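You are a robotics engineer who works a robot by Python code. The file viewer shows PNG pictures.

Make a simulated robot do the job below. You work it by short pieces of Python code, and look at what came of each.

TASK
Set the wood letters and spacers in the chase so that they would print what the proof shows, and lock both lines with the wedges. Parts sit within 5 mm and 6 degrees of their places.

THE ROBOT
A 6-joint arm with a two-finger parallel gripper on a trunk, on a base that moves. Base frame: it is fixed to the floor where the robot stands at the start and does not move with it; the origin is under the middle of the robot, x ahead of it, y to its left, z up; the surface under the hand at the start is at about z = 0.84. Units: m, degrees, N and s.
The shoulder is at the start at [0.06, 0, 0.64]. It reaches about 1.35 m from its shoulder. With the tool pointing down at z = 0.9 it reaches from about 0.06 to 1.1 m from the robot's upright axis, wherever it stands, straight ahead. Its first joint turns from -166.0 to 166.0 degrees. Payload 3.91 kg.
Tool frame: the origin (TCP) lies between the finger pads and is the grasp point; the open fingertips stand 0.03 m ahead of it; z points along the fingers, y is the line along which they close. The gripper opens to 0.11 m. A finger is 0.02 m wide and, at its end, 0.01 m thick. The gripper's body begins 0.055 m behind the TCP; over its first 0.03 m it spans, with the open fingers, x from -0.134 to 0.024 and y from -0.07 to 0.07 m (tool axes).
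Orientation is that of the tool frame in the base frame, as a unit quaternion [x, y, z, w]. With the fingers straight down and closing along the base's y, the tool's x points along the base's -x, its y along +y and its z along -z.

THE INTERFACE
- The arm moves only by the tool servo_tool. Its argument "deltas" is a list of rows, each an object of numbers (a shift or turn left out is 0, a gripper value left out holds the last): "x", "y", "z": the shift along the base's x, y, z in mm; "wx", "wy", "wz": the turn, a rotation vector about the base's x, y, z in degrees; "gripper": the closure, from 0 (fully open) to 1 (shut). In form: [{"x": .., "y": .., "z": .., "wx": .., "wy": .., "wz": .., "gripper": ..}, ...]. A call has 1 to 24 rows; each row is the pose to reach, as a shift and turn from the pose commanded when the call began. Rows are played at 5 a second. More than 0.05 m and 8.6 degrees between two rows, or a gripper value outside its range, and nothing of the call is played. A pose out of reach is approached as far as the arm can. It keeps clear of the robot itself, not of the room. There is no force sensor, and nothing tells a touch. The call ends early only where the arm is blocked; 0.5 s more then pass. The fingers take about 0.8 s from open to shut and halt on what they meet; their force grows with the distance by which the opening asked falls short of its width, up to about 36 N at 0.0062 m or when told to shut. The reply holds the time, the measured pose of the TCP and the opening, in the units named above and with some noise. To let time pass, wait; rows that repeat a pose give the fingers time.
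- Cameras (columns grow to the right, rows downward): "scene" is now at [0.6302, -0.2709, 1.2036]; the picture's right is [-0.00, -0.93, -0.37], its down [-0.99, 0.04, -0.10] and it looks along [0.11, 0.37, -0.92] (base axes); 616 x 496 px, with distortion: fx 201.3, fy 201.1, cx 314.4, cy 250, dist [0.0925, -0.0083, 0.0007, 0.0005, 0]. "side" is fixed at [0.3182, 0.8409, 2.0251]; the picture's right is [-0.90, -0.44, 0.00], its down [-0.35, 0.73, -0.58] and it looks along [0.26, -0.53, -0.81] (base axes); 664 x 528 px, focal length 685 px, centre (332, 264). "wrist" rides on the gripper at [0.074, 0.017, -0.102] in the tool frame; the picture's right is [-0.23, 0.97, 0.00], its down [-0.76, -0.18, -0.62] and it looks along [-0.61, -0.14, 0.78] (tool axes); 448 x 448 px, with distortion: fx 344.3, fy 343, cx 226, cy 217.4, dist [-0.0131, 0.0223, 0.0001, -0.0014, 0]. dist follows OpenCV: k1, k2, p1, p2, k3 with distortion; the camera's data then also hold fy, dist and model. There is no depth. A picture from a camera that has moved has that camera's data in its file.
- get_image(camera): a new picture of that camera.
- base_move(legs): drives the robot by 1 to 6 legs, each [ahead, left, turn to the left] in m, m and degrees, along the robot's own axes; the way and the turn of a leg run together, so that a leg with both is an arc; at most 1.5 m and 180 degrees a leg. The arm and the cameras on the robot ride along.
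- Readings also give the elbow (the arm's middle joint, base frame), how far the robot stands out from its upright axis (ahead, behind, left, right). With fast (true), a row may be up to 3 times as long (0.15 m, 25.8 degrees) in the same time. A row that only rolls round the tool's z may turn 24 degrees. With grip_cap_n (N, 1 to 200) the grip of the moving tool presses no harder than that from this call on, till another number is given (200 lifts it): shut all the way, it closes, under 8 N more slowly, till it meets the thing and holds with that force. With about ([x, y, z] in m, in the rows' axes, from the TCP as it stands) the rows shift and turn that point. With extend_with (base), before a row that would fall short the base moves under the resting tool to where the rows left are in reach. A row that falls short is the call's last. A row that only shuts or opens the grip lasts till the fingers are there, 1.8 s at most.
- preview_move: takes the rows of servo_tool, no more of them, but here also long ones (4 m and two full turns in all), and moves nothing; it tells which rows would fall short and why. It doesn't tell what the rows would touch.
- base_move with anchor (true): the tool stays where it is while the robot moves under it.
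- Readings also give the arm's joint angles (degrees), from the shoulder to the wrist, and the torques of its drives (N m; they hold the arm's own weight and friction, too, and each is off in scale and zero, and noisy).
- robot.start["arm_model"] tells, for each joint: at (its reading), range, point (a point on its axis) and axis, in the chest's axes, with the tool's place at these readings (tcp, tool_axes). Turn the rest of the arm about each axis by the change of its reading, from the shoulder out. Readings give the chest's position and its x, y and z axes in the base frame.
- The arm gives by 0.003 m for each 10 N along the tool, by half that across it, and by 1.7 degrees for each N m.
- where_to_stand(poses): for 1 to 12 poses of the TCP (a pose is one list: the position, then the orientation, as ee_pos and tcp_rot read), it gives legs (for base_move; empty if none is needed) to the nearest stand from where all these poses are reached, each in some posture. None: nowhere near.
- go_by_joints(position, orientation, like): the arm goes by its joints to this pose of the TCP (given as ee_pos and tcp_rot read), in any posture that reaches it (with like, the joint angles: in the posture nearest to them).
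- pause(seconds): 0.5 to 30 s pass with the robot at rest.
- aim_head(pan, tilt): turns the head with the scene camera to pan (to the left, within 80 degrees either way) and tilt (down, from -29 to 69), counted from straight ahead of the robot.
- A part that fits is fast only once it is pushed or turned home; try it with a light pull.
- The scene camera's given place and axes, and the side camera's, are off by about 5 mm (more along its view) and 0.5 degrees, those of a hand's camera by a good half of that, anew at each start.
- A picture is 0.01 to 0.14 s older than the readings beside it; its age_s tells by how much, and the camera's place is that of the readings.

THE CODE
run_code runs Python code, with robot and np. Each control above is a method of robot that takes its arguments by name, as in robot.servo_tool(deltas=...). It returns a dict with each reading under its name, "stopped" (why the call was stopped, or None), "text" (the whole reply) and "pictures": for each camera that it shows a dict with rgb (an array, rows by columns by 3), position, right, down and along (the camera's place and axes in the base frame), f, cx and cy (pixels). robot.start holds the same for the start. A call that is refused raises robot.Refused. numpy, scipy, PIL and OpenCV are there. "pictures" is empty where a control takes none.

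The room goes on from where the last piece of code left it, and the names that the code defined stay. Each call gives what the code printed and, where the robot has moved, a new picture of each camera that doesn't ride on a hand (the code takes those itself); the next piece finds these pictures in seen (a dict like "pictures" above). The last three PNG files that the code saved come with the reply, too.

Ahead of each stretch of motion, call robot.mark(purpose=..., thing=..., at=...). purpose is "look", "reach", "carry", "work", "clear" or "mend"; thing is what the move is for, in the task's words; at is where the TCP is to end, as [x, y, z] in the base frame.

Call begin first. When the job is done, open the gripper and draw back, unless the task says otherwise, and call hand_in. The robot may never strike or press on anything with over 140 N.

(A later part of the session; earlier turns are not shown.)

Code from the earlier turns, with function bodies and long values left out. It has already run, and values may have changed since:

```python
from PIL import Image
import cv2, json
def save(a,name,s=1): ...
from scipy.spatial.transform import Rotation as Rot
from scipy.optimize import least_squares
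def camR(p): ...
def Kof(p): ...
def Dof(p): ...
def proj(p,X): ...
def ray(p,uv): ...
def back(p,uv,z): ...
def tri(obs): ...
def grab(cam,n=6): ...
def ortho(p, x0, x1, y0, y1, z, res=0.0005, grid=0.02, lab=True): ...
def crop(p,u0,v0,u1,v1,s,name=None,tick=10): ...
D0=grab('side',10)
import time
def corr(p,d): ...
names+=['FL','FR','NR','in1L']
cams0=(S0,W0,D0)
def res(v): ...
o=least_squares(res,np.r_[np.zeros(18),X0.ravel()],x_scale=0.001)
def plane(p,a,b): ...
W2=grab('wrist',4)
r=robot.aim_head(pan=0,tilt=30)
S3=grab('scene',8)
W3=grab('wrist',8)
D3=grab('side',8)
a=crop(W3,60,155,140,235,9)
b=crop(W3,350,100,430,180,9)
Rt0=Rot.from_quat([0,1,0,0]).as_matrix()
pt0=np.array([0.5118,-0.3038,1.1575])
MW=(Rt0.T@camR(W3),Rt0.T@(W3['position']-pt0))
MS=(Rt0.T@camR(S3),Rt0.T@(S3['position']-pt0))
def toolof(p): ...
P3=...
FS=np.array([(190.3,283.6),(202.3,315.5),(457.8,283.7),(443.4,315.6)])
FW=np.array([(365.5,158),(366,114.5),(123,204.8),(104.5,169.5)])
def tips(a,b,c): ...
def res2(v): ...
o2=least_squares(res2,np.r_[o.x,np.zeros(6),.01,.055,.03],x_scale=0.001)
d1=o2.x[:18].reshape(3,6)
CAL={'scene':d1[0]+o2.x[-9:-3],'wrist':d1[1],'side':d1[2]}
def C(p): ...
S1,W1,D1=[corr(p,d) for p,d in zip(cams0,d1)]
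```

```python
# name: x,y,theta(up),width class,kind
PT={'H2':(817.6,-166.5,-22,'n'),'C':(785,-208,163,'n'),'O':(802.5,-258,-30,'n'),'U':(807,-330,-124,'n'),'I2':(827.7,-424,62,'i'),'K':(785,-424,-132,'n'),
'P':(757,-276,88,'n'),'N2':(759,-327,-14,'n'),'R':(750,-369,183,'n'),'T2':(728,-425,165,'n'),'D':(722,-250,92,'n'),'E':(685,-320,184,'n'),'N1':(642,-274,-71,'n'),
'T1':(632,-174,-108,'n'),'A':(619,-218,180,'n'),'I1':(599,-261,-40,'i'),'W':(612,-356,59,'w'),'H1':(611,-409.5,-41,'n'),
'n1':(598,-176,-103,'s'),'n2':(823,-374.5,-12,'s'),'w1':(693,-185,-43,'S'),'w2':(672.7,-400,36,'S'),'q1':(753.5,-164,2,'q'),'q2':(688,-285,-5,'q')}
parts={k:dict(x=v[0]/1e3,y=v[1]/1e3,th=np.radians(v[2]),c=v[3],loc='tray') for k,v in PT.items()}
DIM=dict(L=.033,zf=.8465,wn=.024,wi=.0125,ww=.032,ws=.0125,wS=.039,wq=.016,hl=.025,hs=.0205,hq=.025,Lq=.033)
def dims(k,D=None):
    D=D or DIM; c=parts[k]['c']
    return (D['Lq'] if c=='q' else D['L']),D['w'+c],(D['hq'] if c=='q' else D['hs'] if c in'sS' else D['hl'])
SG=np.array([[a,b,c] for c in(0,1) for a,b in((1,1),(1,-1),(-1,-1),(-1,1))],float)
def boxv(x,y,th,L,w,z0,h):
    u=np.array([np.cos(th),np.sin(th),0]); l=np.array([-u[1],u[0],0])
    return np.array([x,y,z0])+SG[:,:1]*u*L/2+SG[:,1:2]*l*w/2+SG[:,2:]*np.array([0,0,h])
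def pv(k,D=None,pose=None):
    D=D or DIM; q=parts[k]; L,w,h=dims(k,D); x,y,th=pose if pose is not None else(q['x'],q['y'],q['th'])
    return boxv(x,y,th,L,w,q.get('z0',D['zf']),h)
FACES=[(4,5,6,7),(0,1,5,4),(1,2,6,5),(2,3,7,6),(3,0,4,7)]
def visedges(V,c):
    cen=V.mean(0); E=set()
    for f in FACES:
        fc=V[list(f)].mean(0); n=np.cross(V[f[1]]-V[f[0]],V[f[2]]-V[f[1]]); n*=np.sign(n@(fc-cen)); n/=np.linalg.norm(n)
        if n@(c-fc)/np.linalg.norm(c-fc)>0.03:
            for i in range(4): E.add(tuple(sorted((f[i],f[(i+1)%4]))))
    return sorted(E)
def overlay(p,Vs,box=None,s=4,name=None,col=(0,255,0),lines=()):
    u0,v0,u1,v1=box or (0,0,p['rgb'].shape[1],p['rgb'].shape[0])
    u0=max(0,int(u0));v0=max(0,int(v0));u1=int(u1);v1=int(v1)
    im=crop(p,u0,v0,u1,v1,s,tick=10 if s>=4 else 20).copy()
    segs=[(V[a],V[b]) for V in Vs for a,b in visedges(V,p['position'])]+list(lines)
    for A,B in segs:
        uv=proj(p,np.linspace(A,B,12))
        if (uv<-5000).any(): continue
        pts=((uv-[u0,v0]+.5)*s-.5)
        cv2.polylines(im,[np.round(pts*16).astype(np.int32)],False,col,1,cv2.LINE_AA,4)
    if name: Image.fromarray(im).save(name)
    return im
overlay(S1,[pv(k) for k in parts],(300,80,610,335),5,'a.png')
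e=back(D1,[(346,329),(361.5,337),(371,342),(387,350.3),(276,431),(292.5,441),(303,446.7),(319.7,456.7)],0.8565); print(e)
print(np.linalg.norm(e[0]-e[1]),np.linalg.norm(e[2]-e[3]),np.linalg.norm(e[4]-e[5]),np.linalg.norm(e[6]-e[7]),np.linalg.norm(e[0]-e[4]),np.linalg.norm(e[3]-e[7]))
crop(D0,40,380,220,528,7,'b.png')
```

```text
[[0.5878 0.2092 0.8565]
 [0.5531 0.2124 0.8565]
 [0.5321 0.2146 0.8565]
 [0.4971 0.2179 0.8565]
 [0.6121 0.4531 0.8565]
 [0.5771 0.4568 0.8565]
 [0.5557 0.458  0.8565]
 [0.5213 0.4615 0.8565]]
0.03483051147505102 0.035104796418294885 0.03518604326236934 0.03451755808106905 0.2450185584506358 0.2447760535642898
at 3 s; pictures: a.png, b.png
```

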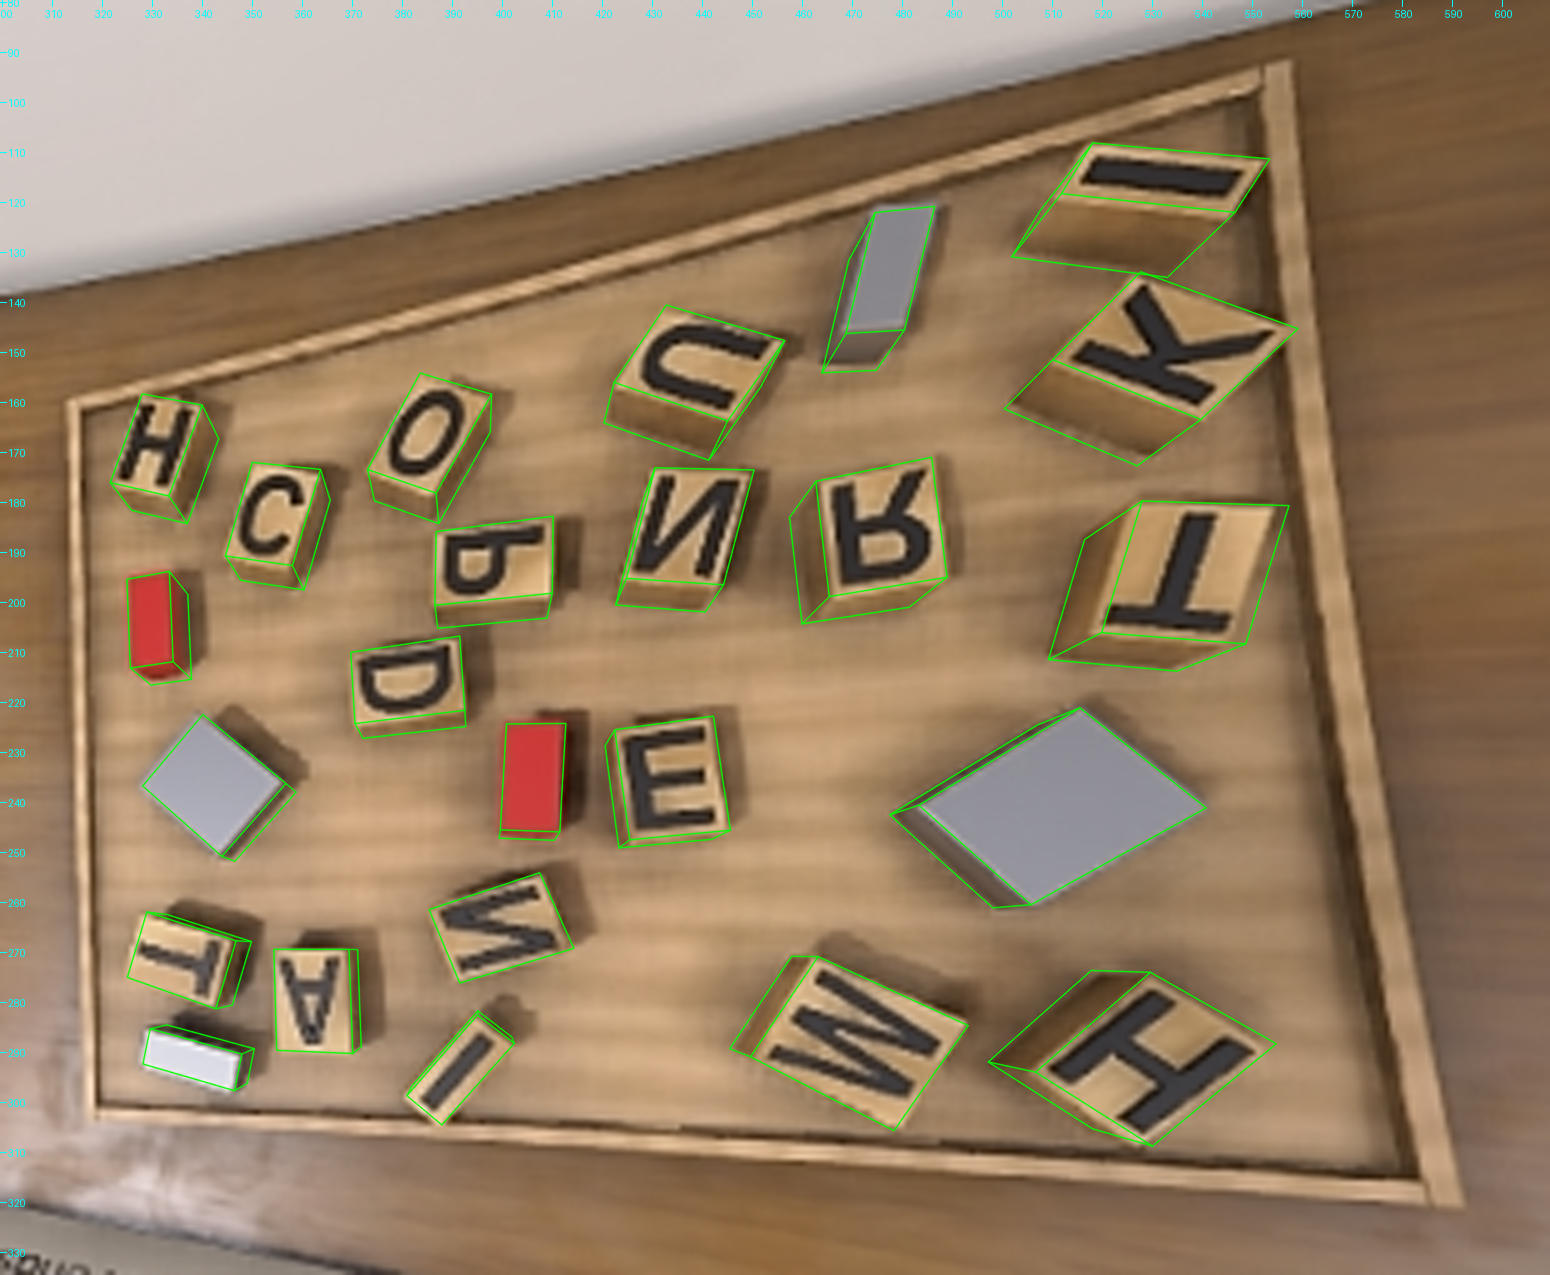

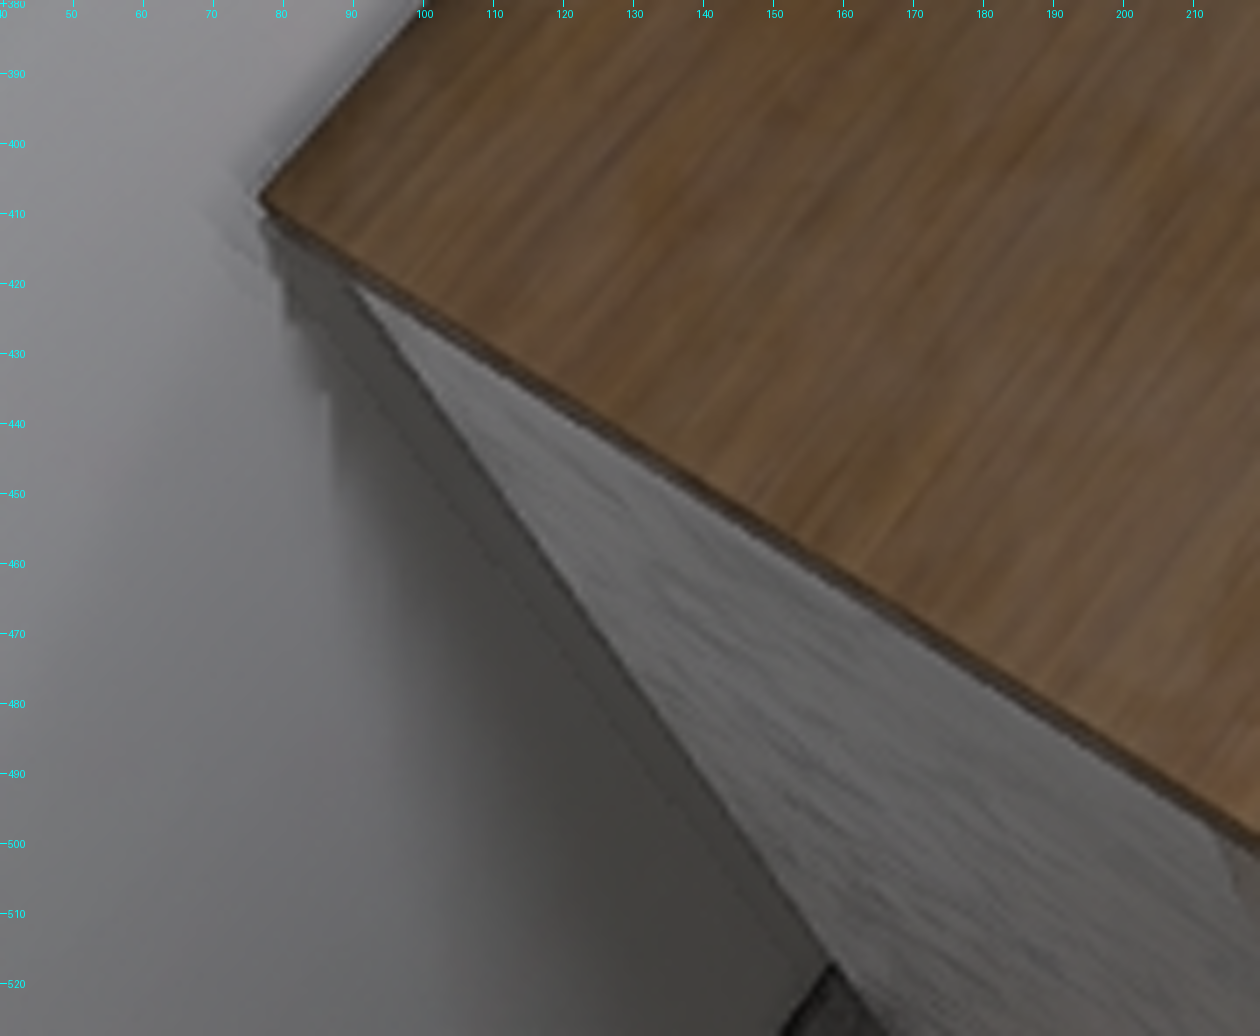

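```python
DIM.update(zf=.849,hl=.0222,hs=.018,hq=.022,L=.0325,wn=.023)
R0=np.diag([-1.,1,-1])
def Rtool(psi,lean=0,side=0):
    # psi: bearing of the head side (tool -x); lean about tool y; side about tool x
    return Rot.from_euler('z',psi,degrees=True).as_matrix()@R0@Rot.from_euler('YX',[lean,side],degrees=True).as_matrix()
AM=robot.start['arm_model']; CH=np.array(robot.start['chest position']); CA=np.array(robot.start['chest axes']).T
def fk(q):
    T=np.eye(4); pts=[]; ax=[]
    for i in range(7):
        a=np.array(AM['axis'][i]); p=np.array(AM['point'][i])
        pts.append(T[:3,:3]@p+T[:3,3]); ax.append(T[:3,:3]@a)
        if np.linalg.norm(a)<.5: continue
        R=Rot.from_rotvec(a/np.linalg.norm(a)*np.radians(q[i]-AM['at'][i])).as_matrix()
        M=np.eye(4); M[:3,:3]=R; M[:3,3]=p-R@p; T=T@M
    p=CA@(T[:3,:3]@AM['tcp']+T[:3,3])+CH; R=CA@T[:3,:3]@np.array(AM['tool_axes']).T
    return p,R,np.array(pts)@CA.T+CH,np.array(ax)@CA.T
def ik(p,R,q0):
    f=lambda v:(lambda o:np.r_[(o[0]-p)*1000,np.degrees(Rot.from_matrix(o[1]@R.T).as_rotvec())*5])(fk(np.insert(v,2,0)))
    return np.insert(least_squares(f,np.delete(np.array(q0,float),2),method='lm').x,2,0)
G=lambda w:float(np.clip(1-w/0.11,0,1))
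ST=dict(s=np.array([0.5118,-0.3038,1.1575,0,0,0,0.]),r=r)   # commanded x,y,z,psi,lean,side,grip
def path(wps,v=0.045,w=8.0,rad=0.04,ease=True,s0=None,minrows=1):
    Wp=[ST['s'] if s0 is None else s0]+[np.array(a,float) for a in wps]
    pts=[Wp[0]]
    for i in range(1,len(Wp)-1):
        a,b,c=Wp[i-1:i+2]; la=np.linalg.norm((b-a)[:3])+1e-9; lc=np.linalg.norm((c-b)[:3])+1e-9
        rr=rad[i-1] if np.ndim(rad) else rad
        A=b+(a-b)*min(.5,rr/la); Cc=b+(c-b)*min(.5,rr/lc)
        pts+=list(np.linspace(pts[-1],A,30)[1:])
        pts+=[(1-t)**2*A+2*t*(1-t)*b+t*t*Cc for t in np.linspace(0,1,30)[1:]]
    pts+=list(np.linspace(pts[-1],Wp[-1],30)[1:]); pts=np.array(pts)
    d=np.diff(pts,axis=0); m=np.maximum(np.linalg.norm(d[:,:3],axis=1)/v,np.linalg.norm(d[:,3:6],axis=1)/w)+1e-9
    S=np.r_[0,np.cumsum(m)]
    for n in range(minrows,200):
        sp=np.ones(n)
        if ease:
            sp=np.minimum(sp,np.minimum((np.arange(n)+1)*.45,(n-np.arange(n))*.33))
        if sp.sum()>=S[-1]: break
    t=np.cumsum(sp)/sp.sum()*S[-1]
    return np.stack([np.interp(t,S,pts[:,k]) for k in range(7)],1)
def rows(tr):
    s=ST['s']; Rs=Rtool(*s[3:6]); out=[]
    for a in tr:
        w=np.degrees(Rot.from_matrix(Rtool(*a[3:6])@Rs.T).as_rotvec()); d=(a[:3]-s[:3])*1000
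        out.append(dict(x=d[0],y=d[1],z=d[2],wx=w[0],wy=w[1],wz=w[2],gripper=float(np.clip(a[6],0,1))))
    return [{k:round(float(x),4) for k,x in o.items()} for o in out]
LOG=[]
def report(r):
    s=ST['s']; e=(np.array(r['ee_pos'])-s[:3])*1000
    w=np.degrees(Rot.from_matrix(Rot.from_quat(r['tcp_rot']).as_matrix()@Rtool(*s[3:6]).T).as_rotvec())
    print('t',r['clock'],'pos',r['ee_pos'],'err mm',np.round(e,1),'rot err',np.round(w,2),'open',r['opening'],'stopped',r['stopped'],'q',r['joint angles'],'tq',r['joint torques'])
    return e
def play(tr,**kw):
    tr=np.array(tr)
    n=int(np.ceil(len(tr)/24))
    for part in np.array_split(tr,n):
        r=robot.servo_tool(deltas=rows(part),**kw); ST['s']=part[-1].copy(); ST['r']=r; LOG.append((part,{k:v for k,v in r.items() if k!='pictures'}))
        e=report(r)
        if r['stopped'] or np.linalg.norm(e)>6: print(r['text']); raise RuntimeError('move did not finish')
    return r
def bx(x0,x1,y0,y1,z0,z1,n=4): return np.array([[a,b,c] for a in np.linspace(x0,x1,n) for b in np.linspace(y0,y1,n) for c in np.linspace(z0,z1,n)])
HAND={'body':bx(-.03,.03,-.07,.07,-.14,-.055),'head':np.r_[bx(-.10,-.04,-.022,.022,-.09,-.025),bx(-.135,-.07,-.03,.03,-.17,-.08)],'cam':bx(.05,.10,-.012,.048,-.135,-.08),'neck':bx(-.04,.04,-.04,.04,-.21,-.14)}
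NW=np.array([0.9964,-0.0848,0]); CW=0.906
cardq=np.array([[0.548,0.046,0.8445],[0.523,-0.292,0.8445],[0.403,-0.285,1.054],[0.4285,0.055,1.054]])
CARD=np.array([(cardq[0]*(1-a)+cardq[1]*a)*(1-b)+(cardq[3]*(1-a)+cardq[2]*a)*b for a in np.linspace(0,1,35) for b in np.linspace(0,1,25)])
from scipy.spatial import cKDTree
CT=cKDTree(CARD)
def clear(tr,q0=None,verbose=True):
    q=np.array(q0 if q0 is not None else ST['r']['joint angles'],float); o={}; qs=[]
    def up(k,v): o[k]=min(o.get(k,9),round(float(v),3))
    for a in tr:
        R=Rtool(*a[3:6]); q=ik(a[:3],R,q); qs.append(q); _,_,pts,ax=fk(q)
        for k,H in HAND.items():
            X=H@R.T+a[:3]; up('wall '+k,(CW-X@NW).min()); up('card hand',CT.query(X)[0].min()); up('low',X[:,2].min()-.872)
        up('card fing',CT.query(bx(-.01,.01,-.04,.04,-.05,.045)@R.T+a[:3])[0].min())
        A=np.r_[np.linspace(pts[1],pts[3],12),np.linspace(pts[3],pts[4],4),np.linspace(pts[4],pts[5],12)]
        up('card arm',CT.query(A)[0].min()-.055); up('wall wrist',CW-pts[5]@NW-.06)
    qs=np.array(qs)
    if verbose: print(len(tr),'rows',o,'j7',qs[:,6].min().round(),qs[:,6].max().round(),'j5',qs[:,4].min().round(),qs[:,4].max().round(),'j6',qs[:,5].min().round(),qs[:,5].max().round())
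    return o,qs
def rectd(A,B):
    # distance between convex quads (negative when overlapping)
    best=-9
    for Pq,Q in((A,B),(B,A)):
        for i in range(4):
            e=Pq[(i+1)%4]-Pq[i]; n=np.array([e[1],-e[0]]); n/=np.linalg.norm(n); n*=np.sign(n@(Pq[i]-Pq.mean(0)))
            best=max(best,((Q-Pq[i])@n).min())
    return best
def room(k,op=0.042,th=0.011):
    q=parts[k]; u=np.array([np.cos(q['th']),np.sin(q['th'])]); out=[]
    for sg in(1,-1):
        c=np.array([q['x'],q['y']])+sg*u*(op+th)/2; F=boxv(*c,q['th'],th,.02,0,0)[:4,:2]
        out.append(min((round(rectd(F,pv(j)[:4,:2])*1000,1),j) for j in parts if j!=k and parts[j]['loc']=='tray'))
    return out
for k in parts: print(k,room(k),'wall',round(CW-NW[:2]@[parts[k]['x'],parts[k]['y']],3))
tr=path([[0.693,-0.185,0.96,47,0,0,G(.06)]]); clear(tr); print(robot.preview_move(deltas=rows(tr))['text'])
```

```text
H2 [(np.float64(27.8), 'C'), (np.float64(14.2), 'q1')] wall 0.077
C [(np.float64(17.2), 'q1'), (np.float64(18.0), 'O')] wall 0.106
O [(np.float64(33.1), 'U'), (np.float64(8.6), 'P')] wall 0.085
U [(np.float64(10.7), 'n2'), (np.float64(17.0), 'O')] wall 0.074
I2 [(np.float64(7.7), 'n2'), (np.float64(15.6), 'K')] wall 0.045
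K [(np.float64(15.1), 'T2'), (np.float64(14.0), 'I2')] wall 0.088
P [(np.float64(14.1), 'D'), (np.float64(4.3), 'N2')] wall 0.128
N2 [(np.float64(-1.1), 'U'), (np.float64(20.7), 'P')] wall 0.122
R [(np.float64(28.0), 'N2'), (np.float64(15.7), 'N2')] wall 0.127
T2 [(np.float64(2.5), 'w2'), (np.float64(5.2), 'K')] wall 0.145
D [(np.float64(19.6), 'w1'), (np.float64(7.8), 'q2')] wall 0.165
E [(np.float64(20.5), 'q2'), (np.float64(14.2), 'q2')] wall 0.196
N1 [(np.float64(10.2), 'E'), (np.float64(12.3), 'A')] wall 0.243
T1 [(np.float64(-1.0), 'A'), (np.float64(18.3), 'n1')] wall 0.262
A [(np.float64(14.9), 'n1'), (np.float64(15.0), 'T1')] wall 0.271
I1 [(np.float64(-0.1), 'N1'), (np.float64(16.5), 'A')] wall 0.287
W [(np.float64(32.5), 'E'), (np.float64(2.7), 'H1')] wall 0.266
H1 [(np.float64(22.3), 'w2'), (np.float64(14.7), 'W')] wall 0.262
n1 [(np.float64(1.5), 'A'), (np.float64(12.1), 'T1')] wall 0.295
n2 [(np.float64(21.4), 'I2'), (np.float64(10.8), 'U')] wall 0.054
w1 [(np.float64(20.0), 'D'), (np.float64(16.7), 'T1')] wall 0.2
w2 [(np.float64(22.9), 'T2'), (np.float64(8.6), 'H1')] wall 0.202
q1 [(np.float64(12.5), 'H2'), (np.float64(7.4), 'w1')] wall 0.141
q2 [(np.float64(10.3), 'D'), (np.float64(-2.3), 'N1')] wall 0.196
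9 rows {'wall body': 0.126, 'card hand': 0.121, 'low': 0.113, 'wall head': 0.093, 'wall cam': 0.221, 'wall neck': 0.144, 'card fing': 0.115, 'card arm': 0.109, 'wall wrist': 0.14} j7 -63.0 -36.0 j5 -0.0 0.0 j6 79.0 97.0
every row is in reach
at 3 s; pictures: scene, side
```

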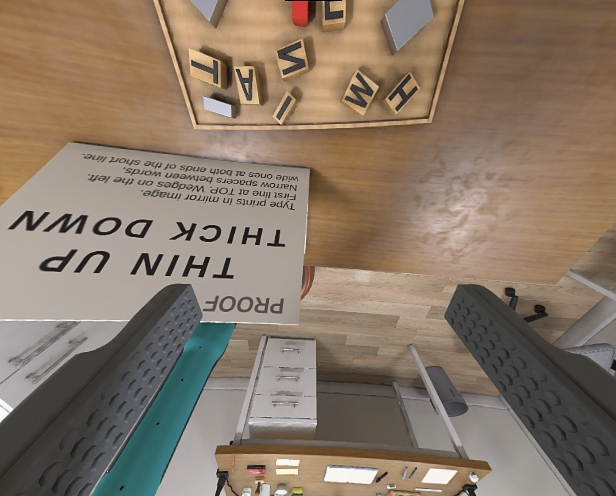

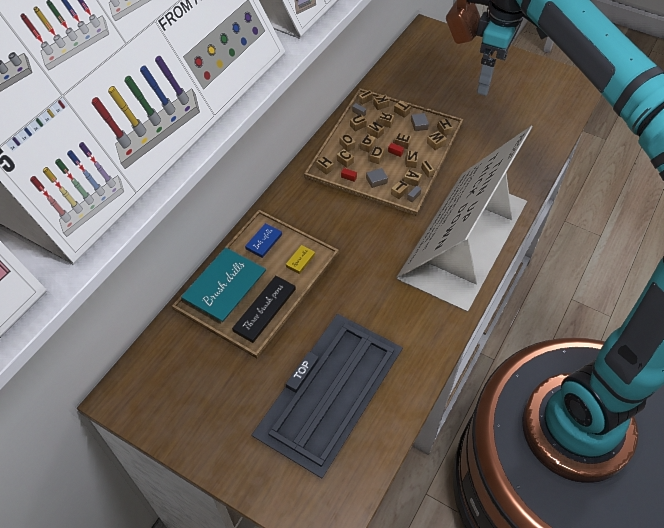

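```python
k='w2'; q=parts[k]
tr=path([[q['x'],q['y'],0.945,-54,0,0,G(.05)]]); clear(tr)
robot.mark(purpose='reach',thing='wide spacer',at=[q['x'],q['y'],0.888])
play(tr)
VIEWS=[]
def snap(tag,n=4,side=False):
    st=dict(tag=tag,S=grab('scene',n),W=grab('wrist',n),open=ST['r']['opening'],cmd=ST['s'].copy(),parts={k:dict(v) for k,v in parts.items()})
    if side: st['D']=grab('side',n)
    VIEWS.append(st); return st
v=snap('hover w2',6,True)
print(toolof(v['S'])[1],toolof(v['W'])[1])
Vs=[pv(k) for k in parts]
overlay(C(v['S']),Vs,None,2.5,'a.png'); overlay(C(v['W']),Vs,(0,0,448,310),3.5,'b.png')
```

```text
9 rows {'wall body': 0.129, 'card hand': 0.126, 'low': 0.098, 'wall head': 0.091, 'wall cam': 0.198, 'wall neck': 0.145, 'card fing': 0.118, 'card arm': 0.097, 'wall wrist': 0.142} j7 -31.0 21.0 j5 -0.0 0.0 j6 80.0 97.0
t 6.7 pos [0.6696, -0.4015, 0.946] err mm [-3.1 -1.5  1. ] rot err [ 0.  0. -0.] open 0.0508 stopped None q [33.4, 13.0, 0.0, 87.2, 0.1, 79.6, 20.6] tq [1.26, -38.96, -0.43, -20.57, -0.02, 0.02, -0.11]
[ 0.671  -0.4018  0.9472] [ 0.6685 -0.4047  0.9466]
at 7 s; pictures: scene, side, a.png, b.png
```

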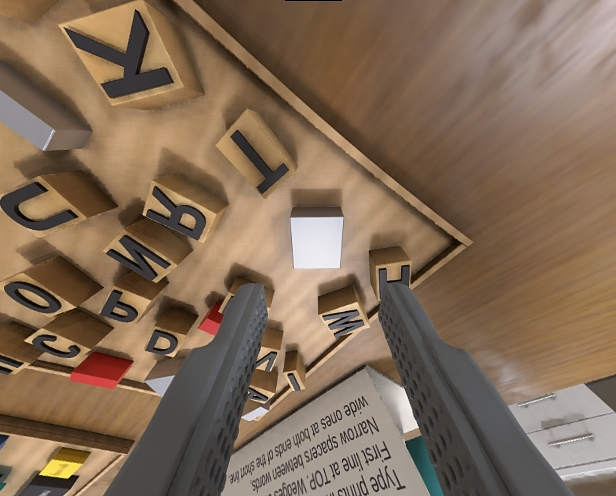

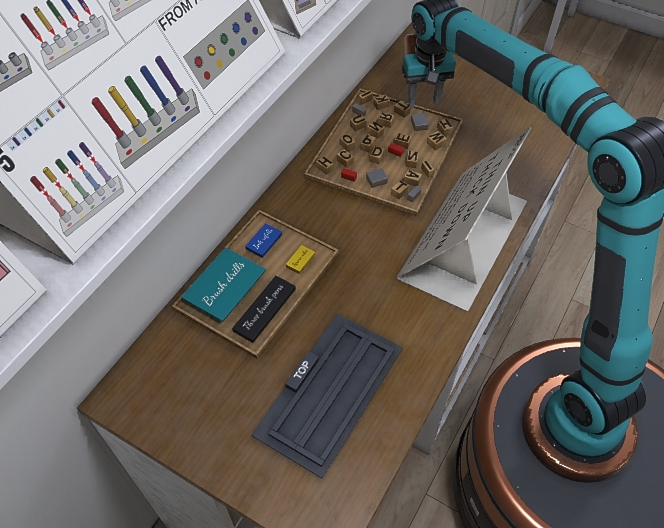

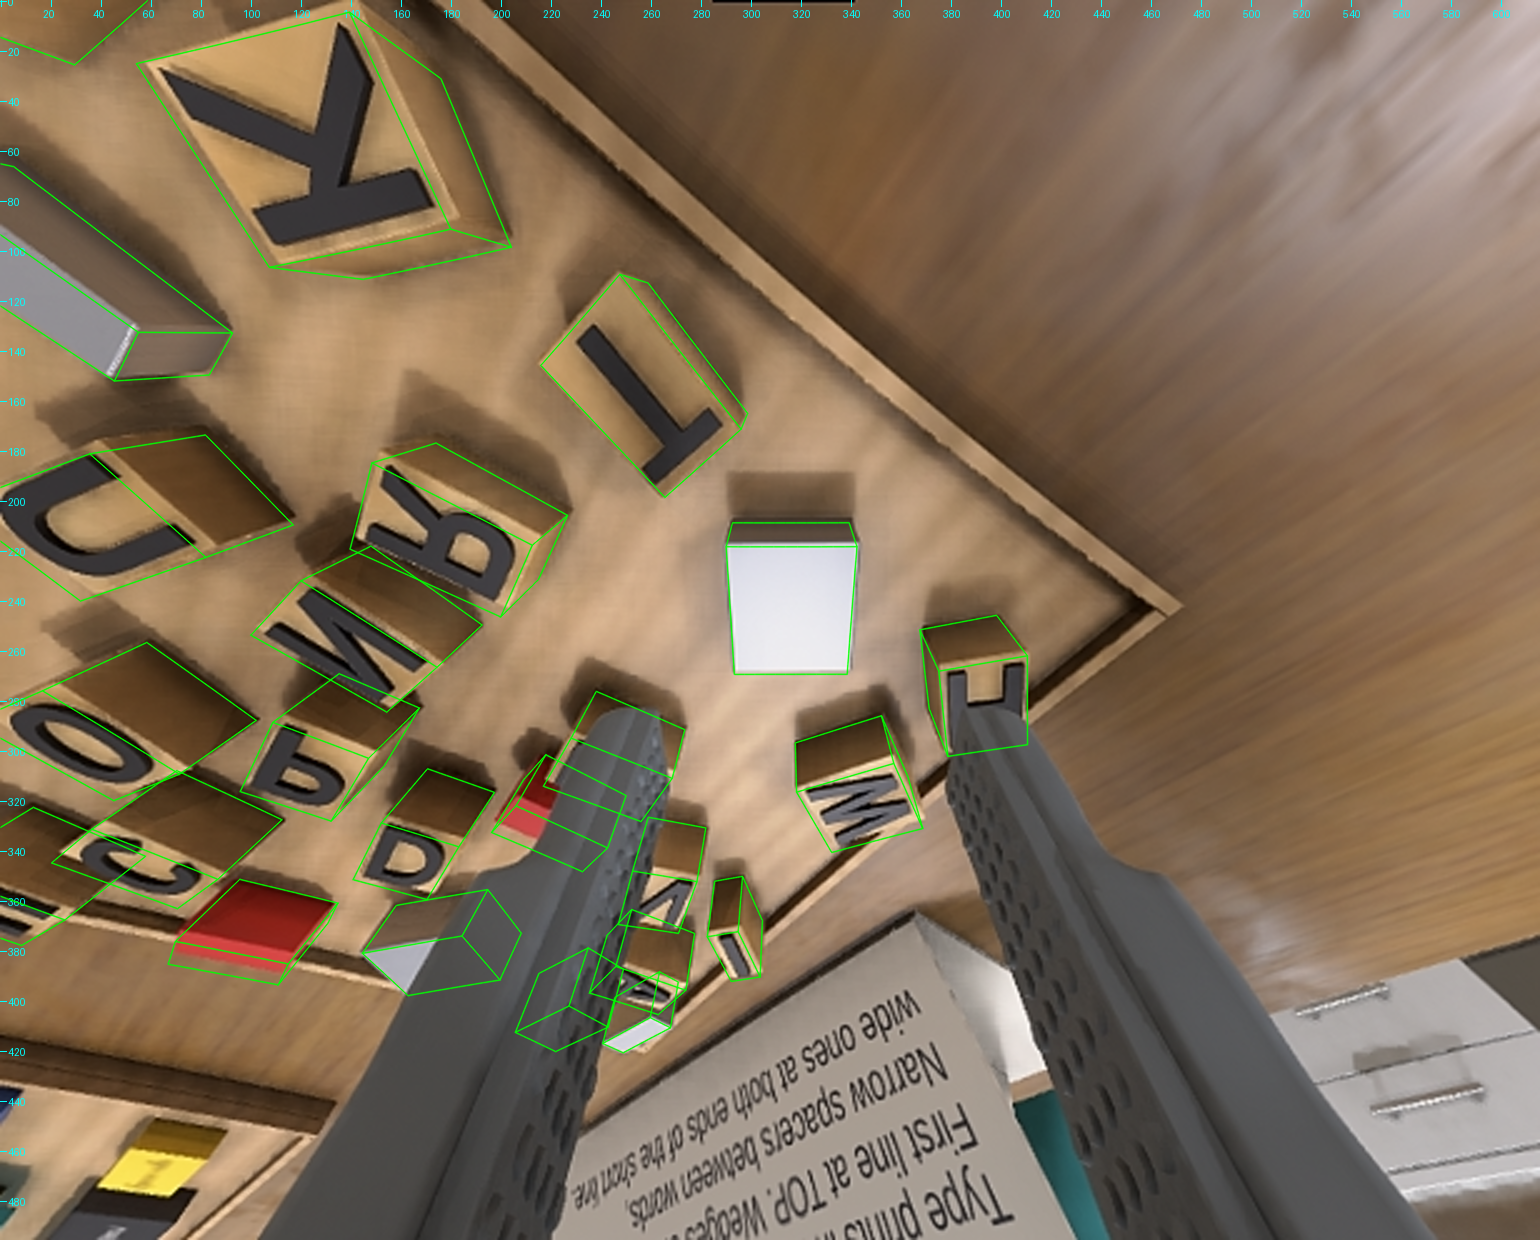

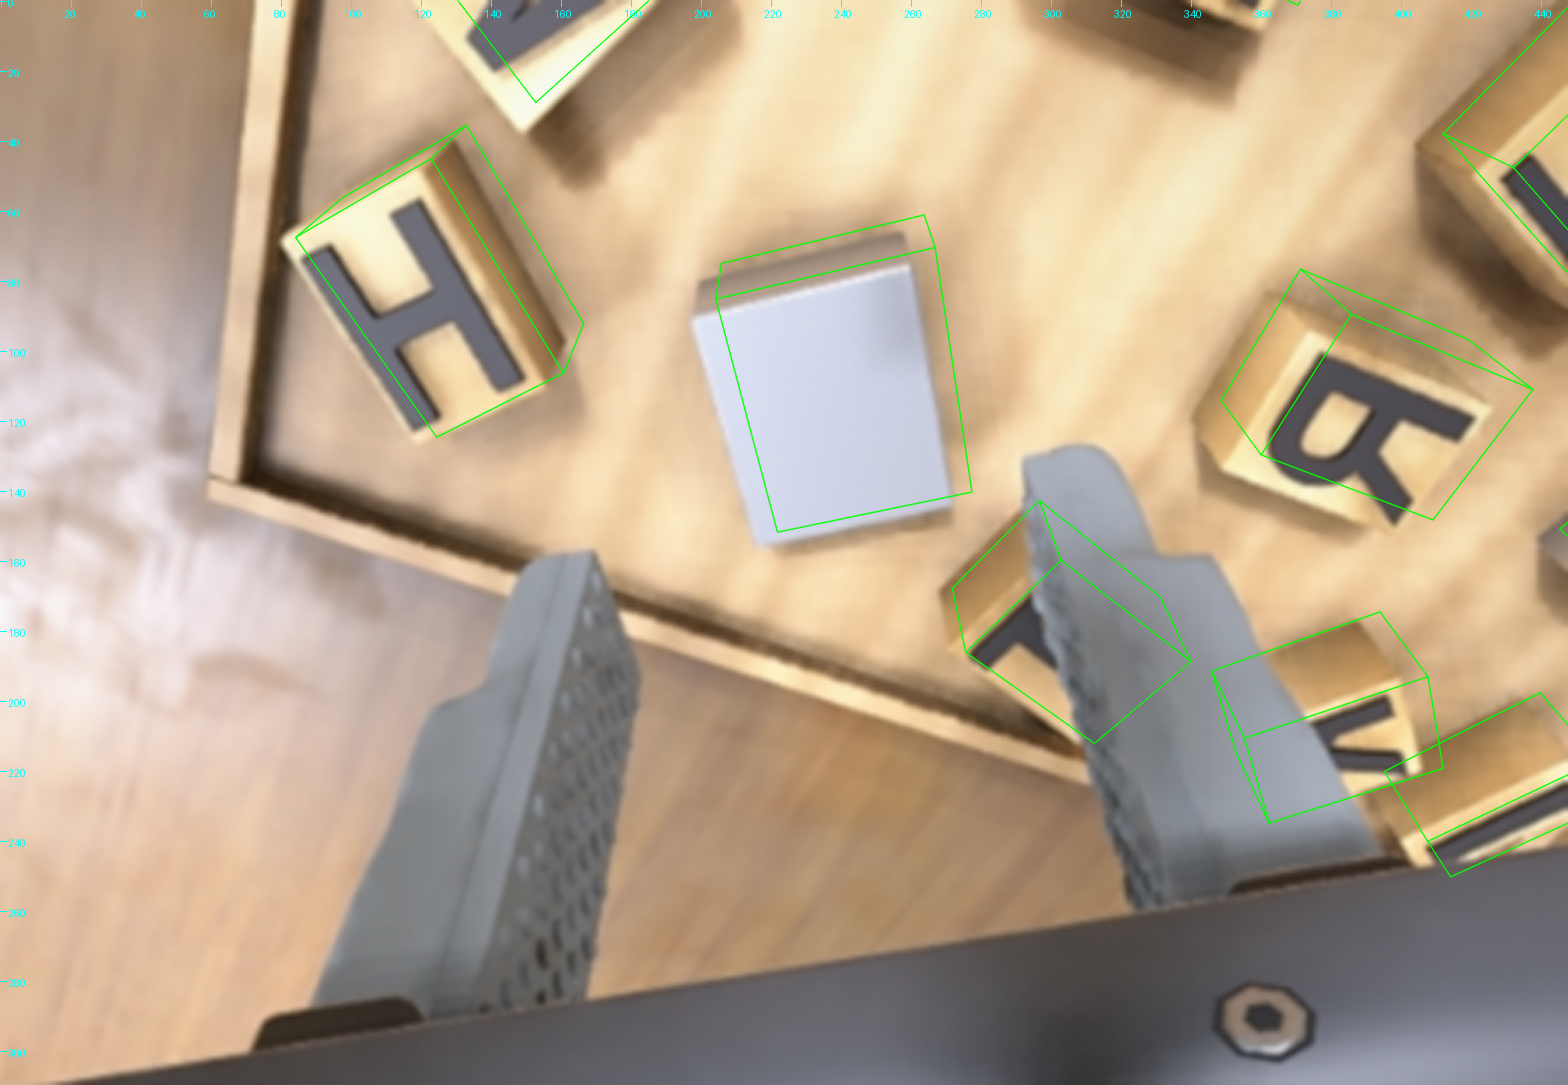

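```python
r=ST['r']; print(r['text'])
Rr=Rot.from_quat(r['tcp_rot']).as_matrix(); pr=np.array(r['ee_pos'])
for p,M in((v['S'],MS),(v['W'],MW)):
    print(p['position'],Rr.T@(p['position']-pr),M[1],np.degrees(Rot.from_matrix(toolof(p)[0]@Rr.T).as_rotvec()))
print(fk(r['joint angles'])[0],fk(robot.start['joint angles'])[0])
for i in range(3):
    a=robot.get_image(camera='wrist'); print(a['text'],a['pictures']['wrist']['position'],a['taken'])
print(r['pictures'].keys(),[ (k,p['position']) for k,p in r['pictures'].items()], seen['scene']['position'])
crop(v['D'],380,0,500,130,9,'a.png')
```

```text
clock: 6.7
ee_pos: [0.6696, -0.4015, 0.946]
tcp_rot: [0.454, 0.891, 0.0, 0.0]
opening: 0.0508
joint angles: [33.4, 13.0, 0.0, 87.2, 0.1, 79.6, 20.6]
joint torques: [1.26, -38.96, -0.43, -20.57, -0.02, 0.02, -0.11]
elbow: [0.2094, -0.0985, 1.2048]
joints allow a turn about the tool's z of: [150.0, -190.0]
robot x, y, heading: [-0.0025, 0.0028, -0.1]
stands out: [0.762, 0.305, 0.305, 0.51]
chest position: [0.0629, -0.001, 0.6392]
chest axes: [[1.0, 0.0, -0.0035], [0.0, 1.0, 0.0017], [0.0035, -0.0017, 1.0]]
head pan, tilt: [0.0, 30.0]
[ 0.705  -0.4496  0.9835] [-0.0597  0.0004 -0.0375] [-0.0587 -0.0006 -0.0362] [-0.1172  0.005   0.0205]
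[ 0.6387 -0.3326  1.0489] [ 0.0739  0.0155 -0.1029] [ 0.0759  0.0183 -0.1022] [0.0348 0.0431 0.0926]
[ 0.6658 -0.3982  0.9502] [ 0.5073 -0.3021  1.1593]
taken [ 0.6387 -0.3326  1.0489] 
taken [ 0.6387 -0.3326  1.0489] 
taken [ 0.6387 -0.3326  1.0489] 
dict_keys([]) [] [ 0.705  -0.4496  0.9835]
at 7 s; pictures: a.png
```

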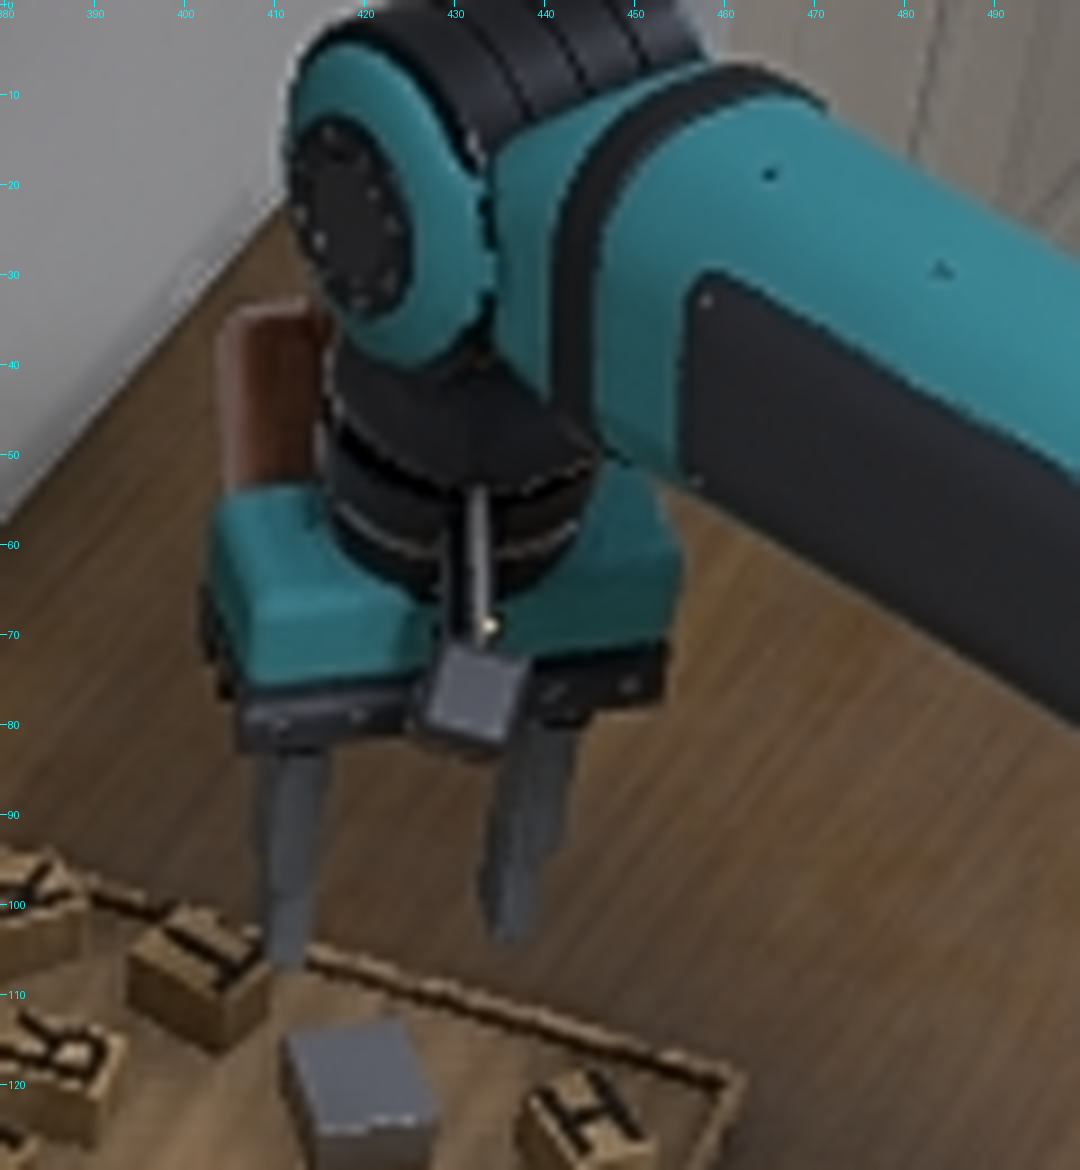

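```python
from scipy.ndimage import map_coordinates, gaussian_filter1d
def mount_from(p,d):
    q=corr(p,d); return Rt0.T@camR(q),Rt0.T@(q['position']-pt0)
MT={'S':mount_from(S3,CAL['scene']),'W':mount_from(W3,CAL['wrist'])}
def setcam(p,R,c):
    q=dict(p); q['position']=c; q['right'],q['down'],q['along']=R.T; return q
def dpose(T,d): return Rot.from_rotvec(d[:3]).as_matrix()@T[0],T[1]+d[3:6]
def cam(st,k,T=None,M=None):
    T=T or st['T']; M=M or MT[k]
    return setcam(st[k],T[0]@M[0],T[1]+T[0]@M[1])
def readT(st):
    # mean of the three readings of the tool's pose
    a=toolof(st['S']); b=toolof(st['W']); r=st['r']
    R=Rot.from_matrix(np.array([a[0],b[0],Rot.from_quat(r['tcp_rot']).as_matrix()])).mean().as_matrix()
    return R,(a[1]+b[1]+np.array(r['ee_pos']))/3
v['r']=ST['r']; v['T']=readT(v)
st0=dict(tag='start',S=S3,W=W3,D=D3,open=.11,cmd=np.array([0.5118,-0.3038,1.1575,0,0,0,0.]),parts=v['parts'],T=(Rt0,pt0),r=dict(ee_pos=pt0,tcp_rot=[0,1,0,0]))
VIEWS=[st0,v]
def obox(V):
    c=V.mean(0); A=np.stack([V[0]-V[3],V[0]-V[1],V[4]-V[0]],1); h=np.linalg.norm(A,axis=0); return c,A/h,h/2
def fingerboxes(T,op):
    R,p=T; o=[]
    for s in(1,-1):
        o.append((p+R@[0,s*(op/2+.005),.019],R,np.array([.0115,.0065,.0125])))
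        o.append((p+R@[0,s*(op/2+.009),-.024],R,np.array([.0125,.0105,.037])))
    o.append((p+R@[0,0,-.085],R,np.array([.027,.075,.032])))
    return o
def occluded(X,c,boxes,eps=0.0006):
    X=np.asarray(X); d=c-X; n=np.linalg.norm(d,axis=1); d=d/n[:,None]; out=np.zeros(len(X),bool)
    for bc,A,h in boxes:
        o=(X-bc)@A; e=d@A; e=np.where(abs(e)<1e-9,1e-9,e)
        t1=(-h-o)/e; t2=(h-o)/e; lo=np.minimum(t1,t2).max(1); hi=np.maximum(t1,t2).min(1)
        out|=(hi>np.maximum(lo,0)+eps)&(lo<n)
    return out
def fimg(p):
    if 'F' not in p: p['F']=np.sqrt(p['rgb'].astype(np.float32)/255)*255
    return p['F']
def edge_meas(p,A,B,boxes,R=4,letter_in=None,gmin=2.0,nseg=None,ends=0.12):
    uv=proj(p,[A,B]); 
    if (uv<-5000).any(): return []
    Lp=np.linalg.norm(uv[1]-uv[0])
    if Lp<5: return []
    ns=nseg or (2 if Lp>16 else 1); out=[]; H,Wd=p['rgb'].shape[:2]; F=fimg(p)
    ed=np.linspace(ends,1-ends,ns+1); ds=np.arange(-R-2,R+2.01,.25)
    for i in range(ns):
        t=np.linspace(ed[i],ed[i+1],int(np.clip(Lp/ns,5,16))); X=A+t[:,None]*(B-A); u=proj(p,X)
        ok=~occluded(X,p['position'],boxes)&(u[:,0]>R+3)&(u[:,0]<Wd-R-4)&(u[:,1]>R+5)&(u[:,1]<H-R-4)
        if ok.mean()<.6: continue
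        X=X[ok];u=u[ok];t=t[ok]; tg=u[-1]-u[0]; tg/=np.linalg.norm(tg); n=np.array([-tg[1],tg[0]])
        if letter_in is not None and (proj(p,X.mean(0)+(letter_in-X.mean(0))*.2)-u.mean(0))@n>0: n=-n
        Pp=u[:,None]+ds[None,:,None]*n
        pr=np.stack([map_coordinates(F[...,c],[Pp[...,1],Pp[...,0]],order=1).mean(0) for c in range(3)],1)
        g=np.linalg.norm(gaussian_filter1d(pr,2,axis=0,order=1),axis=1)*4/1.73
        best=None
        for j in range(8,len(ds)-8):
            if g[j]>=g[j-1] and g[j]>g[j+1] and g[j]>gmin:
                if letter_in is not None:
                    a=pr[j-7]; b=pr[j+7]
                    if (a[0]-a[2]<22 and a.mean()<b.mean()-15): continue
                sc=g[j]**.6*np.exp(-ds[j]**2/(2*(R*.55)**2))
                if best is None or sc>best[0]: best=(sc,j)
        if best is None: continue
        j=best[1]; dd=ds[j]+.25*.5*(g[j-1]-g[j+1])/(g[j-1]-2*g[j]+g[j+1]-1e-9)
        um=proj(p,X.mean(0)); out.append((t.mean(),um+dd*n,n,min(1,g[j]/8)))
    return out
def part_meas(p,pp,extra,R,only=None,maxd=2.5):
    Vs={k:pvq(k,q) for k,q in pp.items() if q['loc']!='hand'}; B={k:obox(V) for k,V in Vs.items()}; M=[]
    for k,V in Vs.items():
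        if only is not None and k not in only: continue
        c=V.mean(0)
        if np.linalg.norm(c-p['position'])>maxd: continue
        u=proj(p,c)
        if not(-20<u[0]<p['rgb'].shape[1]+20 and -20<u[1]<p['rgb'].shape[0]+20): continue
        bs=[b for j,b in B.items() if j!=k and np.linalg.norm(b[0]-c)<.09]+extra
        for a,b in visedges(V,p['position']):
            top=a>=4 and b>=4
            if parts[k]['c']=='q' and not top: continue
            for t,uv,n,w in edge_meas(p,V[a],V[b],bs,R,V[4:].mean(0) if top and parts[k]['c'] in'niw' else None):
                M.append((k,SG[a]+t*(SG[b]-SG[a]),uv,n,w*(1 if top else .6)))
    return M
def pvq(k,q,D=None):
    D=D or DIM; L,w,h=dims(k,D); return boxv(q['x'],q['y'],q['th'],L,w,q.get('z0',D['zf']),h)
def cur(st):
    # parts as they were at this station; those still in the tray use the newest estimate
    return {k:(TRAY[k] if q['loc']=='tray' else q) for k,q in st['parts'].items()}
TRAY={k:dict(q) for k,q in parts.items()}
DK=list(DIM); PK=list(parts)
FREE=[S1,D1]; S1['cam']='scene0'
TIPS=[(st0,'S',FS,.11),(st0,'W',FW,.11)]
def bundle(sts,R,free=True,it=25):
    global MT
    views=[]
    for i,st in enumerate(sts):
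        for k in'SW':
            pp={a:b for a,b in cur(st).items()}
            views.append((i,k,part_meas(cam(st,k),pp,fingerboxes(st['T'],st['open']),R*(1.3 if k=='W' else 1),only=[a for a,b in pp.items() if b['loc']=='tray'],maxd=.62)))
    for i,p in enumerate(FREE): views.append((i,'F',part_meas(p,TRAY,fingerboxes(st0['T'],.11) if i else [],min(R,2))))
    views=[(i,k,np.array([PK.index(m[0]) for m in M]),*[np.array([m[j] for m in M]) for j in(1,2,3,4)]) for i,k,M in views if len(M)>0]
    n=len(sts); P0=np.array([[TRAY[k][a] for a in('x','y','th')] for k in PK]); D0_=np.array([DIM[k] for k in DK])
    RT=[readT(s) if s is not st0 else (Rt0,pt0) for s in sts]
    def un(x):
        M={'S':dpose(MT['S'],x[:6]),'W':dpose(MT['W'],x[6:12])}
        Ts=[dpose(s['T'],x[12+6*i:18+6*i]) for i,s in enumerate(sts)]; o=12+6*n
        Fs=[corr(p,x[o+6*i:o+6*i+6]) for i,p in enumerate(FREE)]; o+=12
        D=dict(zip(DK,D0_+x[o:o+len(DK)])); o+=len(DK)
        return M,Ts,Fs,D,P0+x[o:].reshape(-1,3)
    def f(x):
        M,Ts,Fs,D,PP=un(x); dm=np.array([dims(k,D) for k in PK]); r=[]
        for i,k,pi,sg,uv,nn,w in views:
            p=Fs[i] if k=='F' else cam(sts[i],k,Ts[i],M[k]); th=PP[pi,2]; a=sg[:,0]*dm[pi,0]/2; b=sg[:,1]*dm[pi,1]/2
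            X=np.stack([PP[pi,0]+a*np.cos(th)-b*np.sin(th),PP[pi,1]+a*np.sin(th)+b*np.cos(th),D['zf']+sg[:,2]*dm[pi,2]],1)
            e=((proj(p,X)-uv)*nn).sum(1)/.45; r.append(np.sign(e)*np.sqrt(np.log1p(e*e))*w)
        for st,k,uv,op in TIPS:
            p=setcam(st[k],*M[k]); r.append(((proj(p,tips(.0098,op/2+.0003,.03))-uv)/.25).ravel())
        for T,Q in zip(Ts,RT):
            r.append((T[1]-Q[1])/.0015); r.append(Rot.from_matrix(T[0]@Q[0].T).as_rotvec()/np.radians(.15))
        r.append(x[:12]/np.array(([.02]*3+[.01]*3)*2)); r.append(x[12+6*n:24+6*n]/.02); r.append(x[24+6*n:24+6*n+len(DK)]/.005); r.append((x[24+6*n+len(DK):].reshape(-1,3)/[.01,.01,.2]).ravel())
        return np.concatenate(r)
    o=least_squares(f,np.zeros(24+6*n+len(DK)+3*len(PK)),x_scale='jac',diff_step=None,max_nfev=it)
    M,Ts,Fs,D,PP=un(o.x); MT=M; DIM.update(D); FREE[:]=Fs
    for s,T in zip(sts,Ts): s['T']=T
    for k,q in zip(PK,PP):
        TRAY[k].update(x=q[0],y=q[1],th=q[2])
        if parts[k]['loc']=='tray': parts[k].update(x=q[0],y=q[1],th=q[2])
    print('n',[len(a[2]) for a in views],'rms',np.sqrt(np.mean(o.fun**2)).round(3))
def show(st):
    R,p=st['T']; s=st['cmd']; print(st['tag'],'vis',p,'vis-cmd',np.round((p-s[:3])*1e3,1),'vis-ee',np.round((p-st['r']['ee_pos'])*1e3,1),'rot-cmd',np.round(np.degrees(Rot.from_matrix(R@Rtool(*s[3:6]).T).as_rotvec()),2))
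a=crop(v['S'],230,270,300,340,10); b=crop(v['S'],355,270,425,340,10); c=crop(v['W'],135,140,205,210,10); d=crop(v['W'],270,115,340,185,10)
Image.fromarray(np.vstack([np.hstack([a,b]),np.hstack([c,d])])).save('c.png')
t0=time.time()
for R in(6,4,3,2): bundle(VIEWS,R,it=12)
print(time.time()-t0,{k:round(x*1000,2) for k,x in DIM.items()}); [show(s) for s in VIEWS]; print(MT['S'][1],MT['W'][1])
Vs=[pv(k) for k in parts]
overlay(cam(v,'S'),Vs,(0,0,480,420),3.3,'a.png'); overlay(cam(v,'W'),Vs,(0,0,448,310),3.5,'b.png')
```

```text
n [97, 260, 215, 63, 257, 195] rms 0.771
n [97, 262, 228, 66, 255, 200] rms 0.621
n [95, 265, 222, 67, 255, 200] rms 0.544
n [96, 256, 217, 67, 255, 199] rms 0.495
43.97148156166077 {'L': np.float64(33.39), 'zf': np.float64(849.3), 'wn': np.float64(23.74), 'wi': np.float64(13.53), 'ww': np.float64(31.57), 'ws': np.float64(13.64), 'wS': np.float64(39.37), 'wq': np.float64(15.85), 'hl': np.float64(20.25), 'hs': np.float64(17.93), 'hq': np.float64(19.0), 'Lq': np.float64(33.74)}
start vis [ 0.5118 -0.3049  1.1568] vis-cmd [ 0.  -1.1 -0.7] vis-ee [ 0.  -1.1 -0.7] rot-cmd [ 0.04 -0.02 -0.04]
hover w2 vis [ 0.6697 -0.4015  0.9473] vis-cmd [-3.  -1.5  2.3] vis-ee [ 0.1 -0.   1.3] rot-cmd [-0.11 -0.14  0.04]
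[-0.0654  0.0041 -0.0375] [ 0.0722  0.0133 -0.1007]
at 7 s; pictures: c.png, a.png, b.png
```

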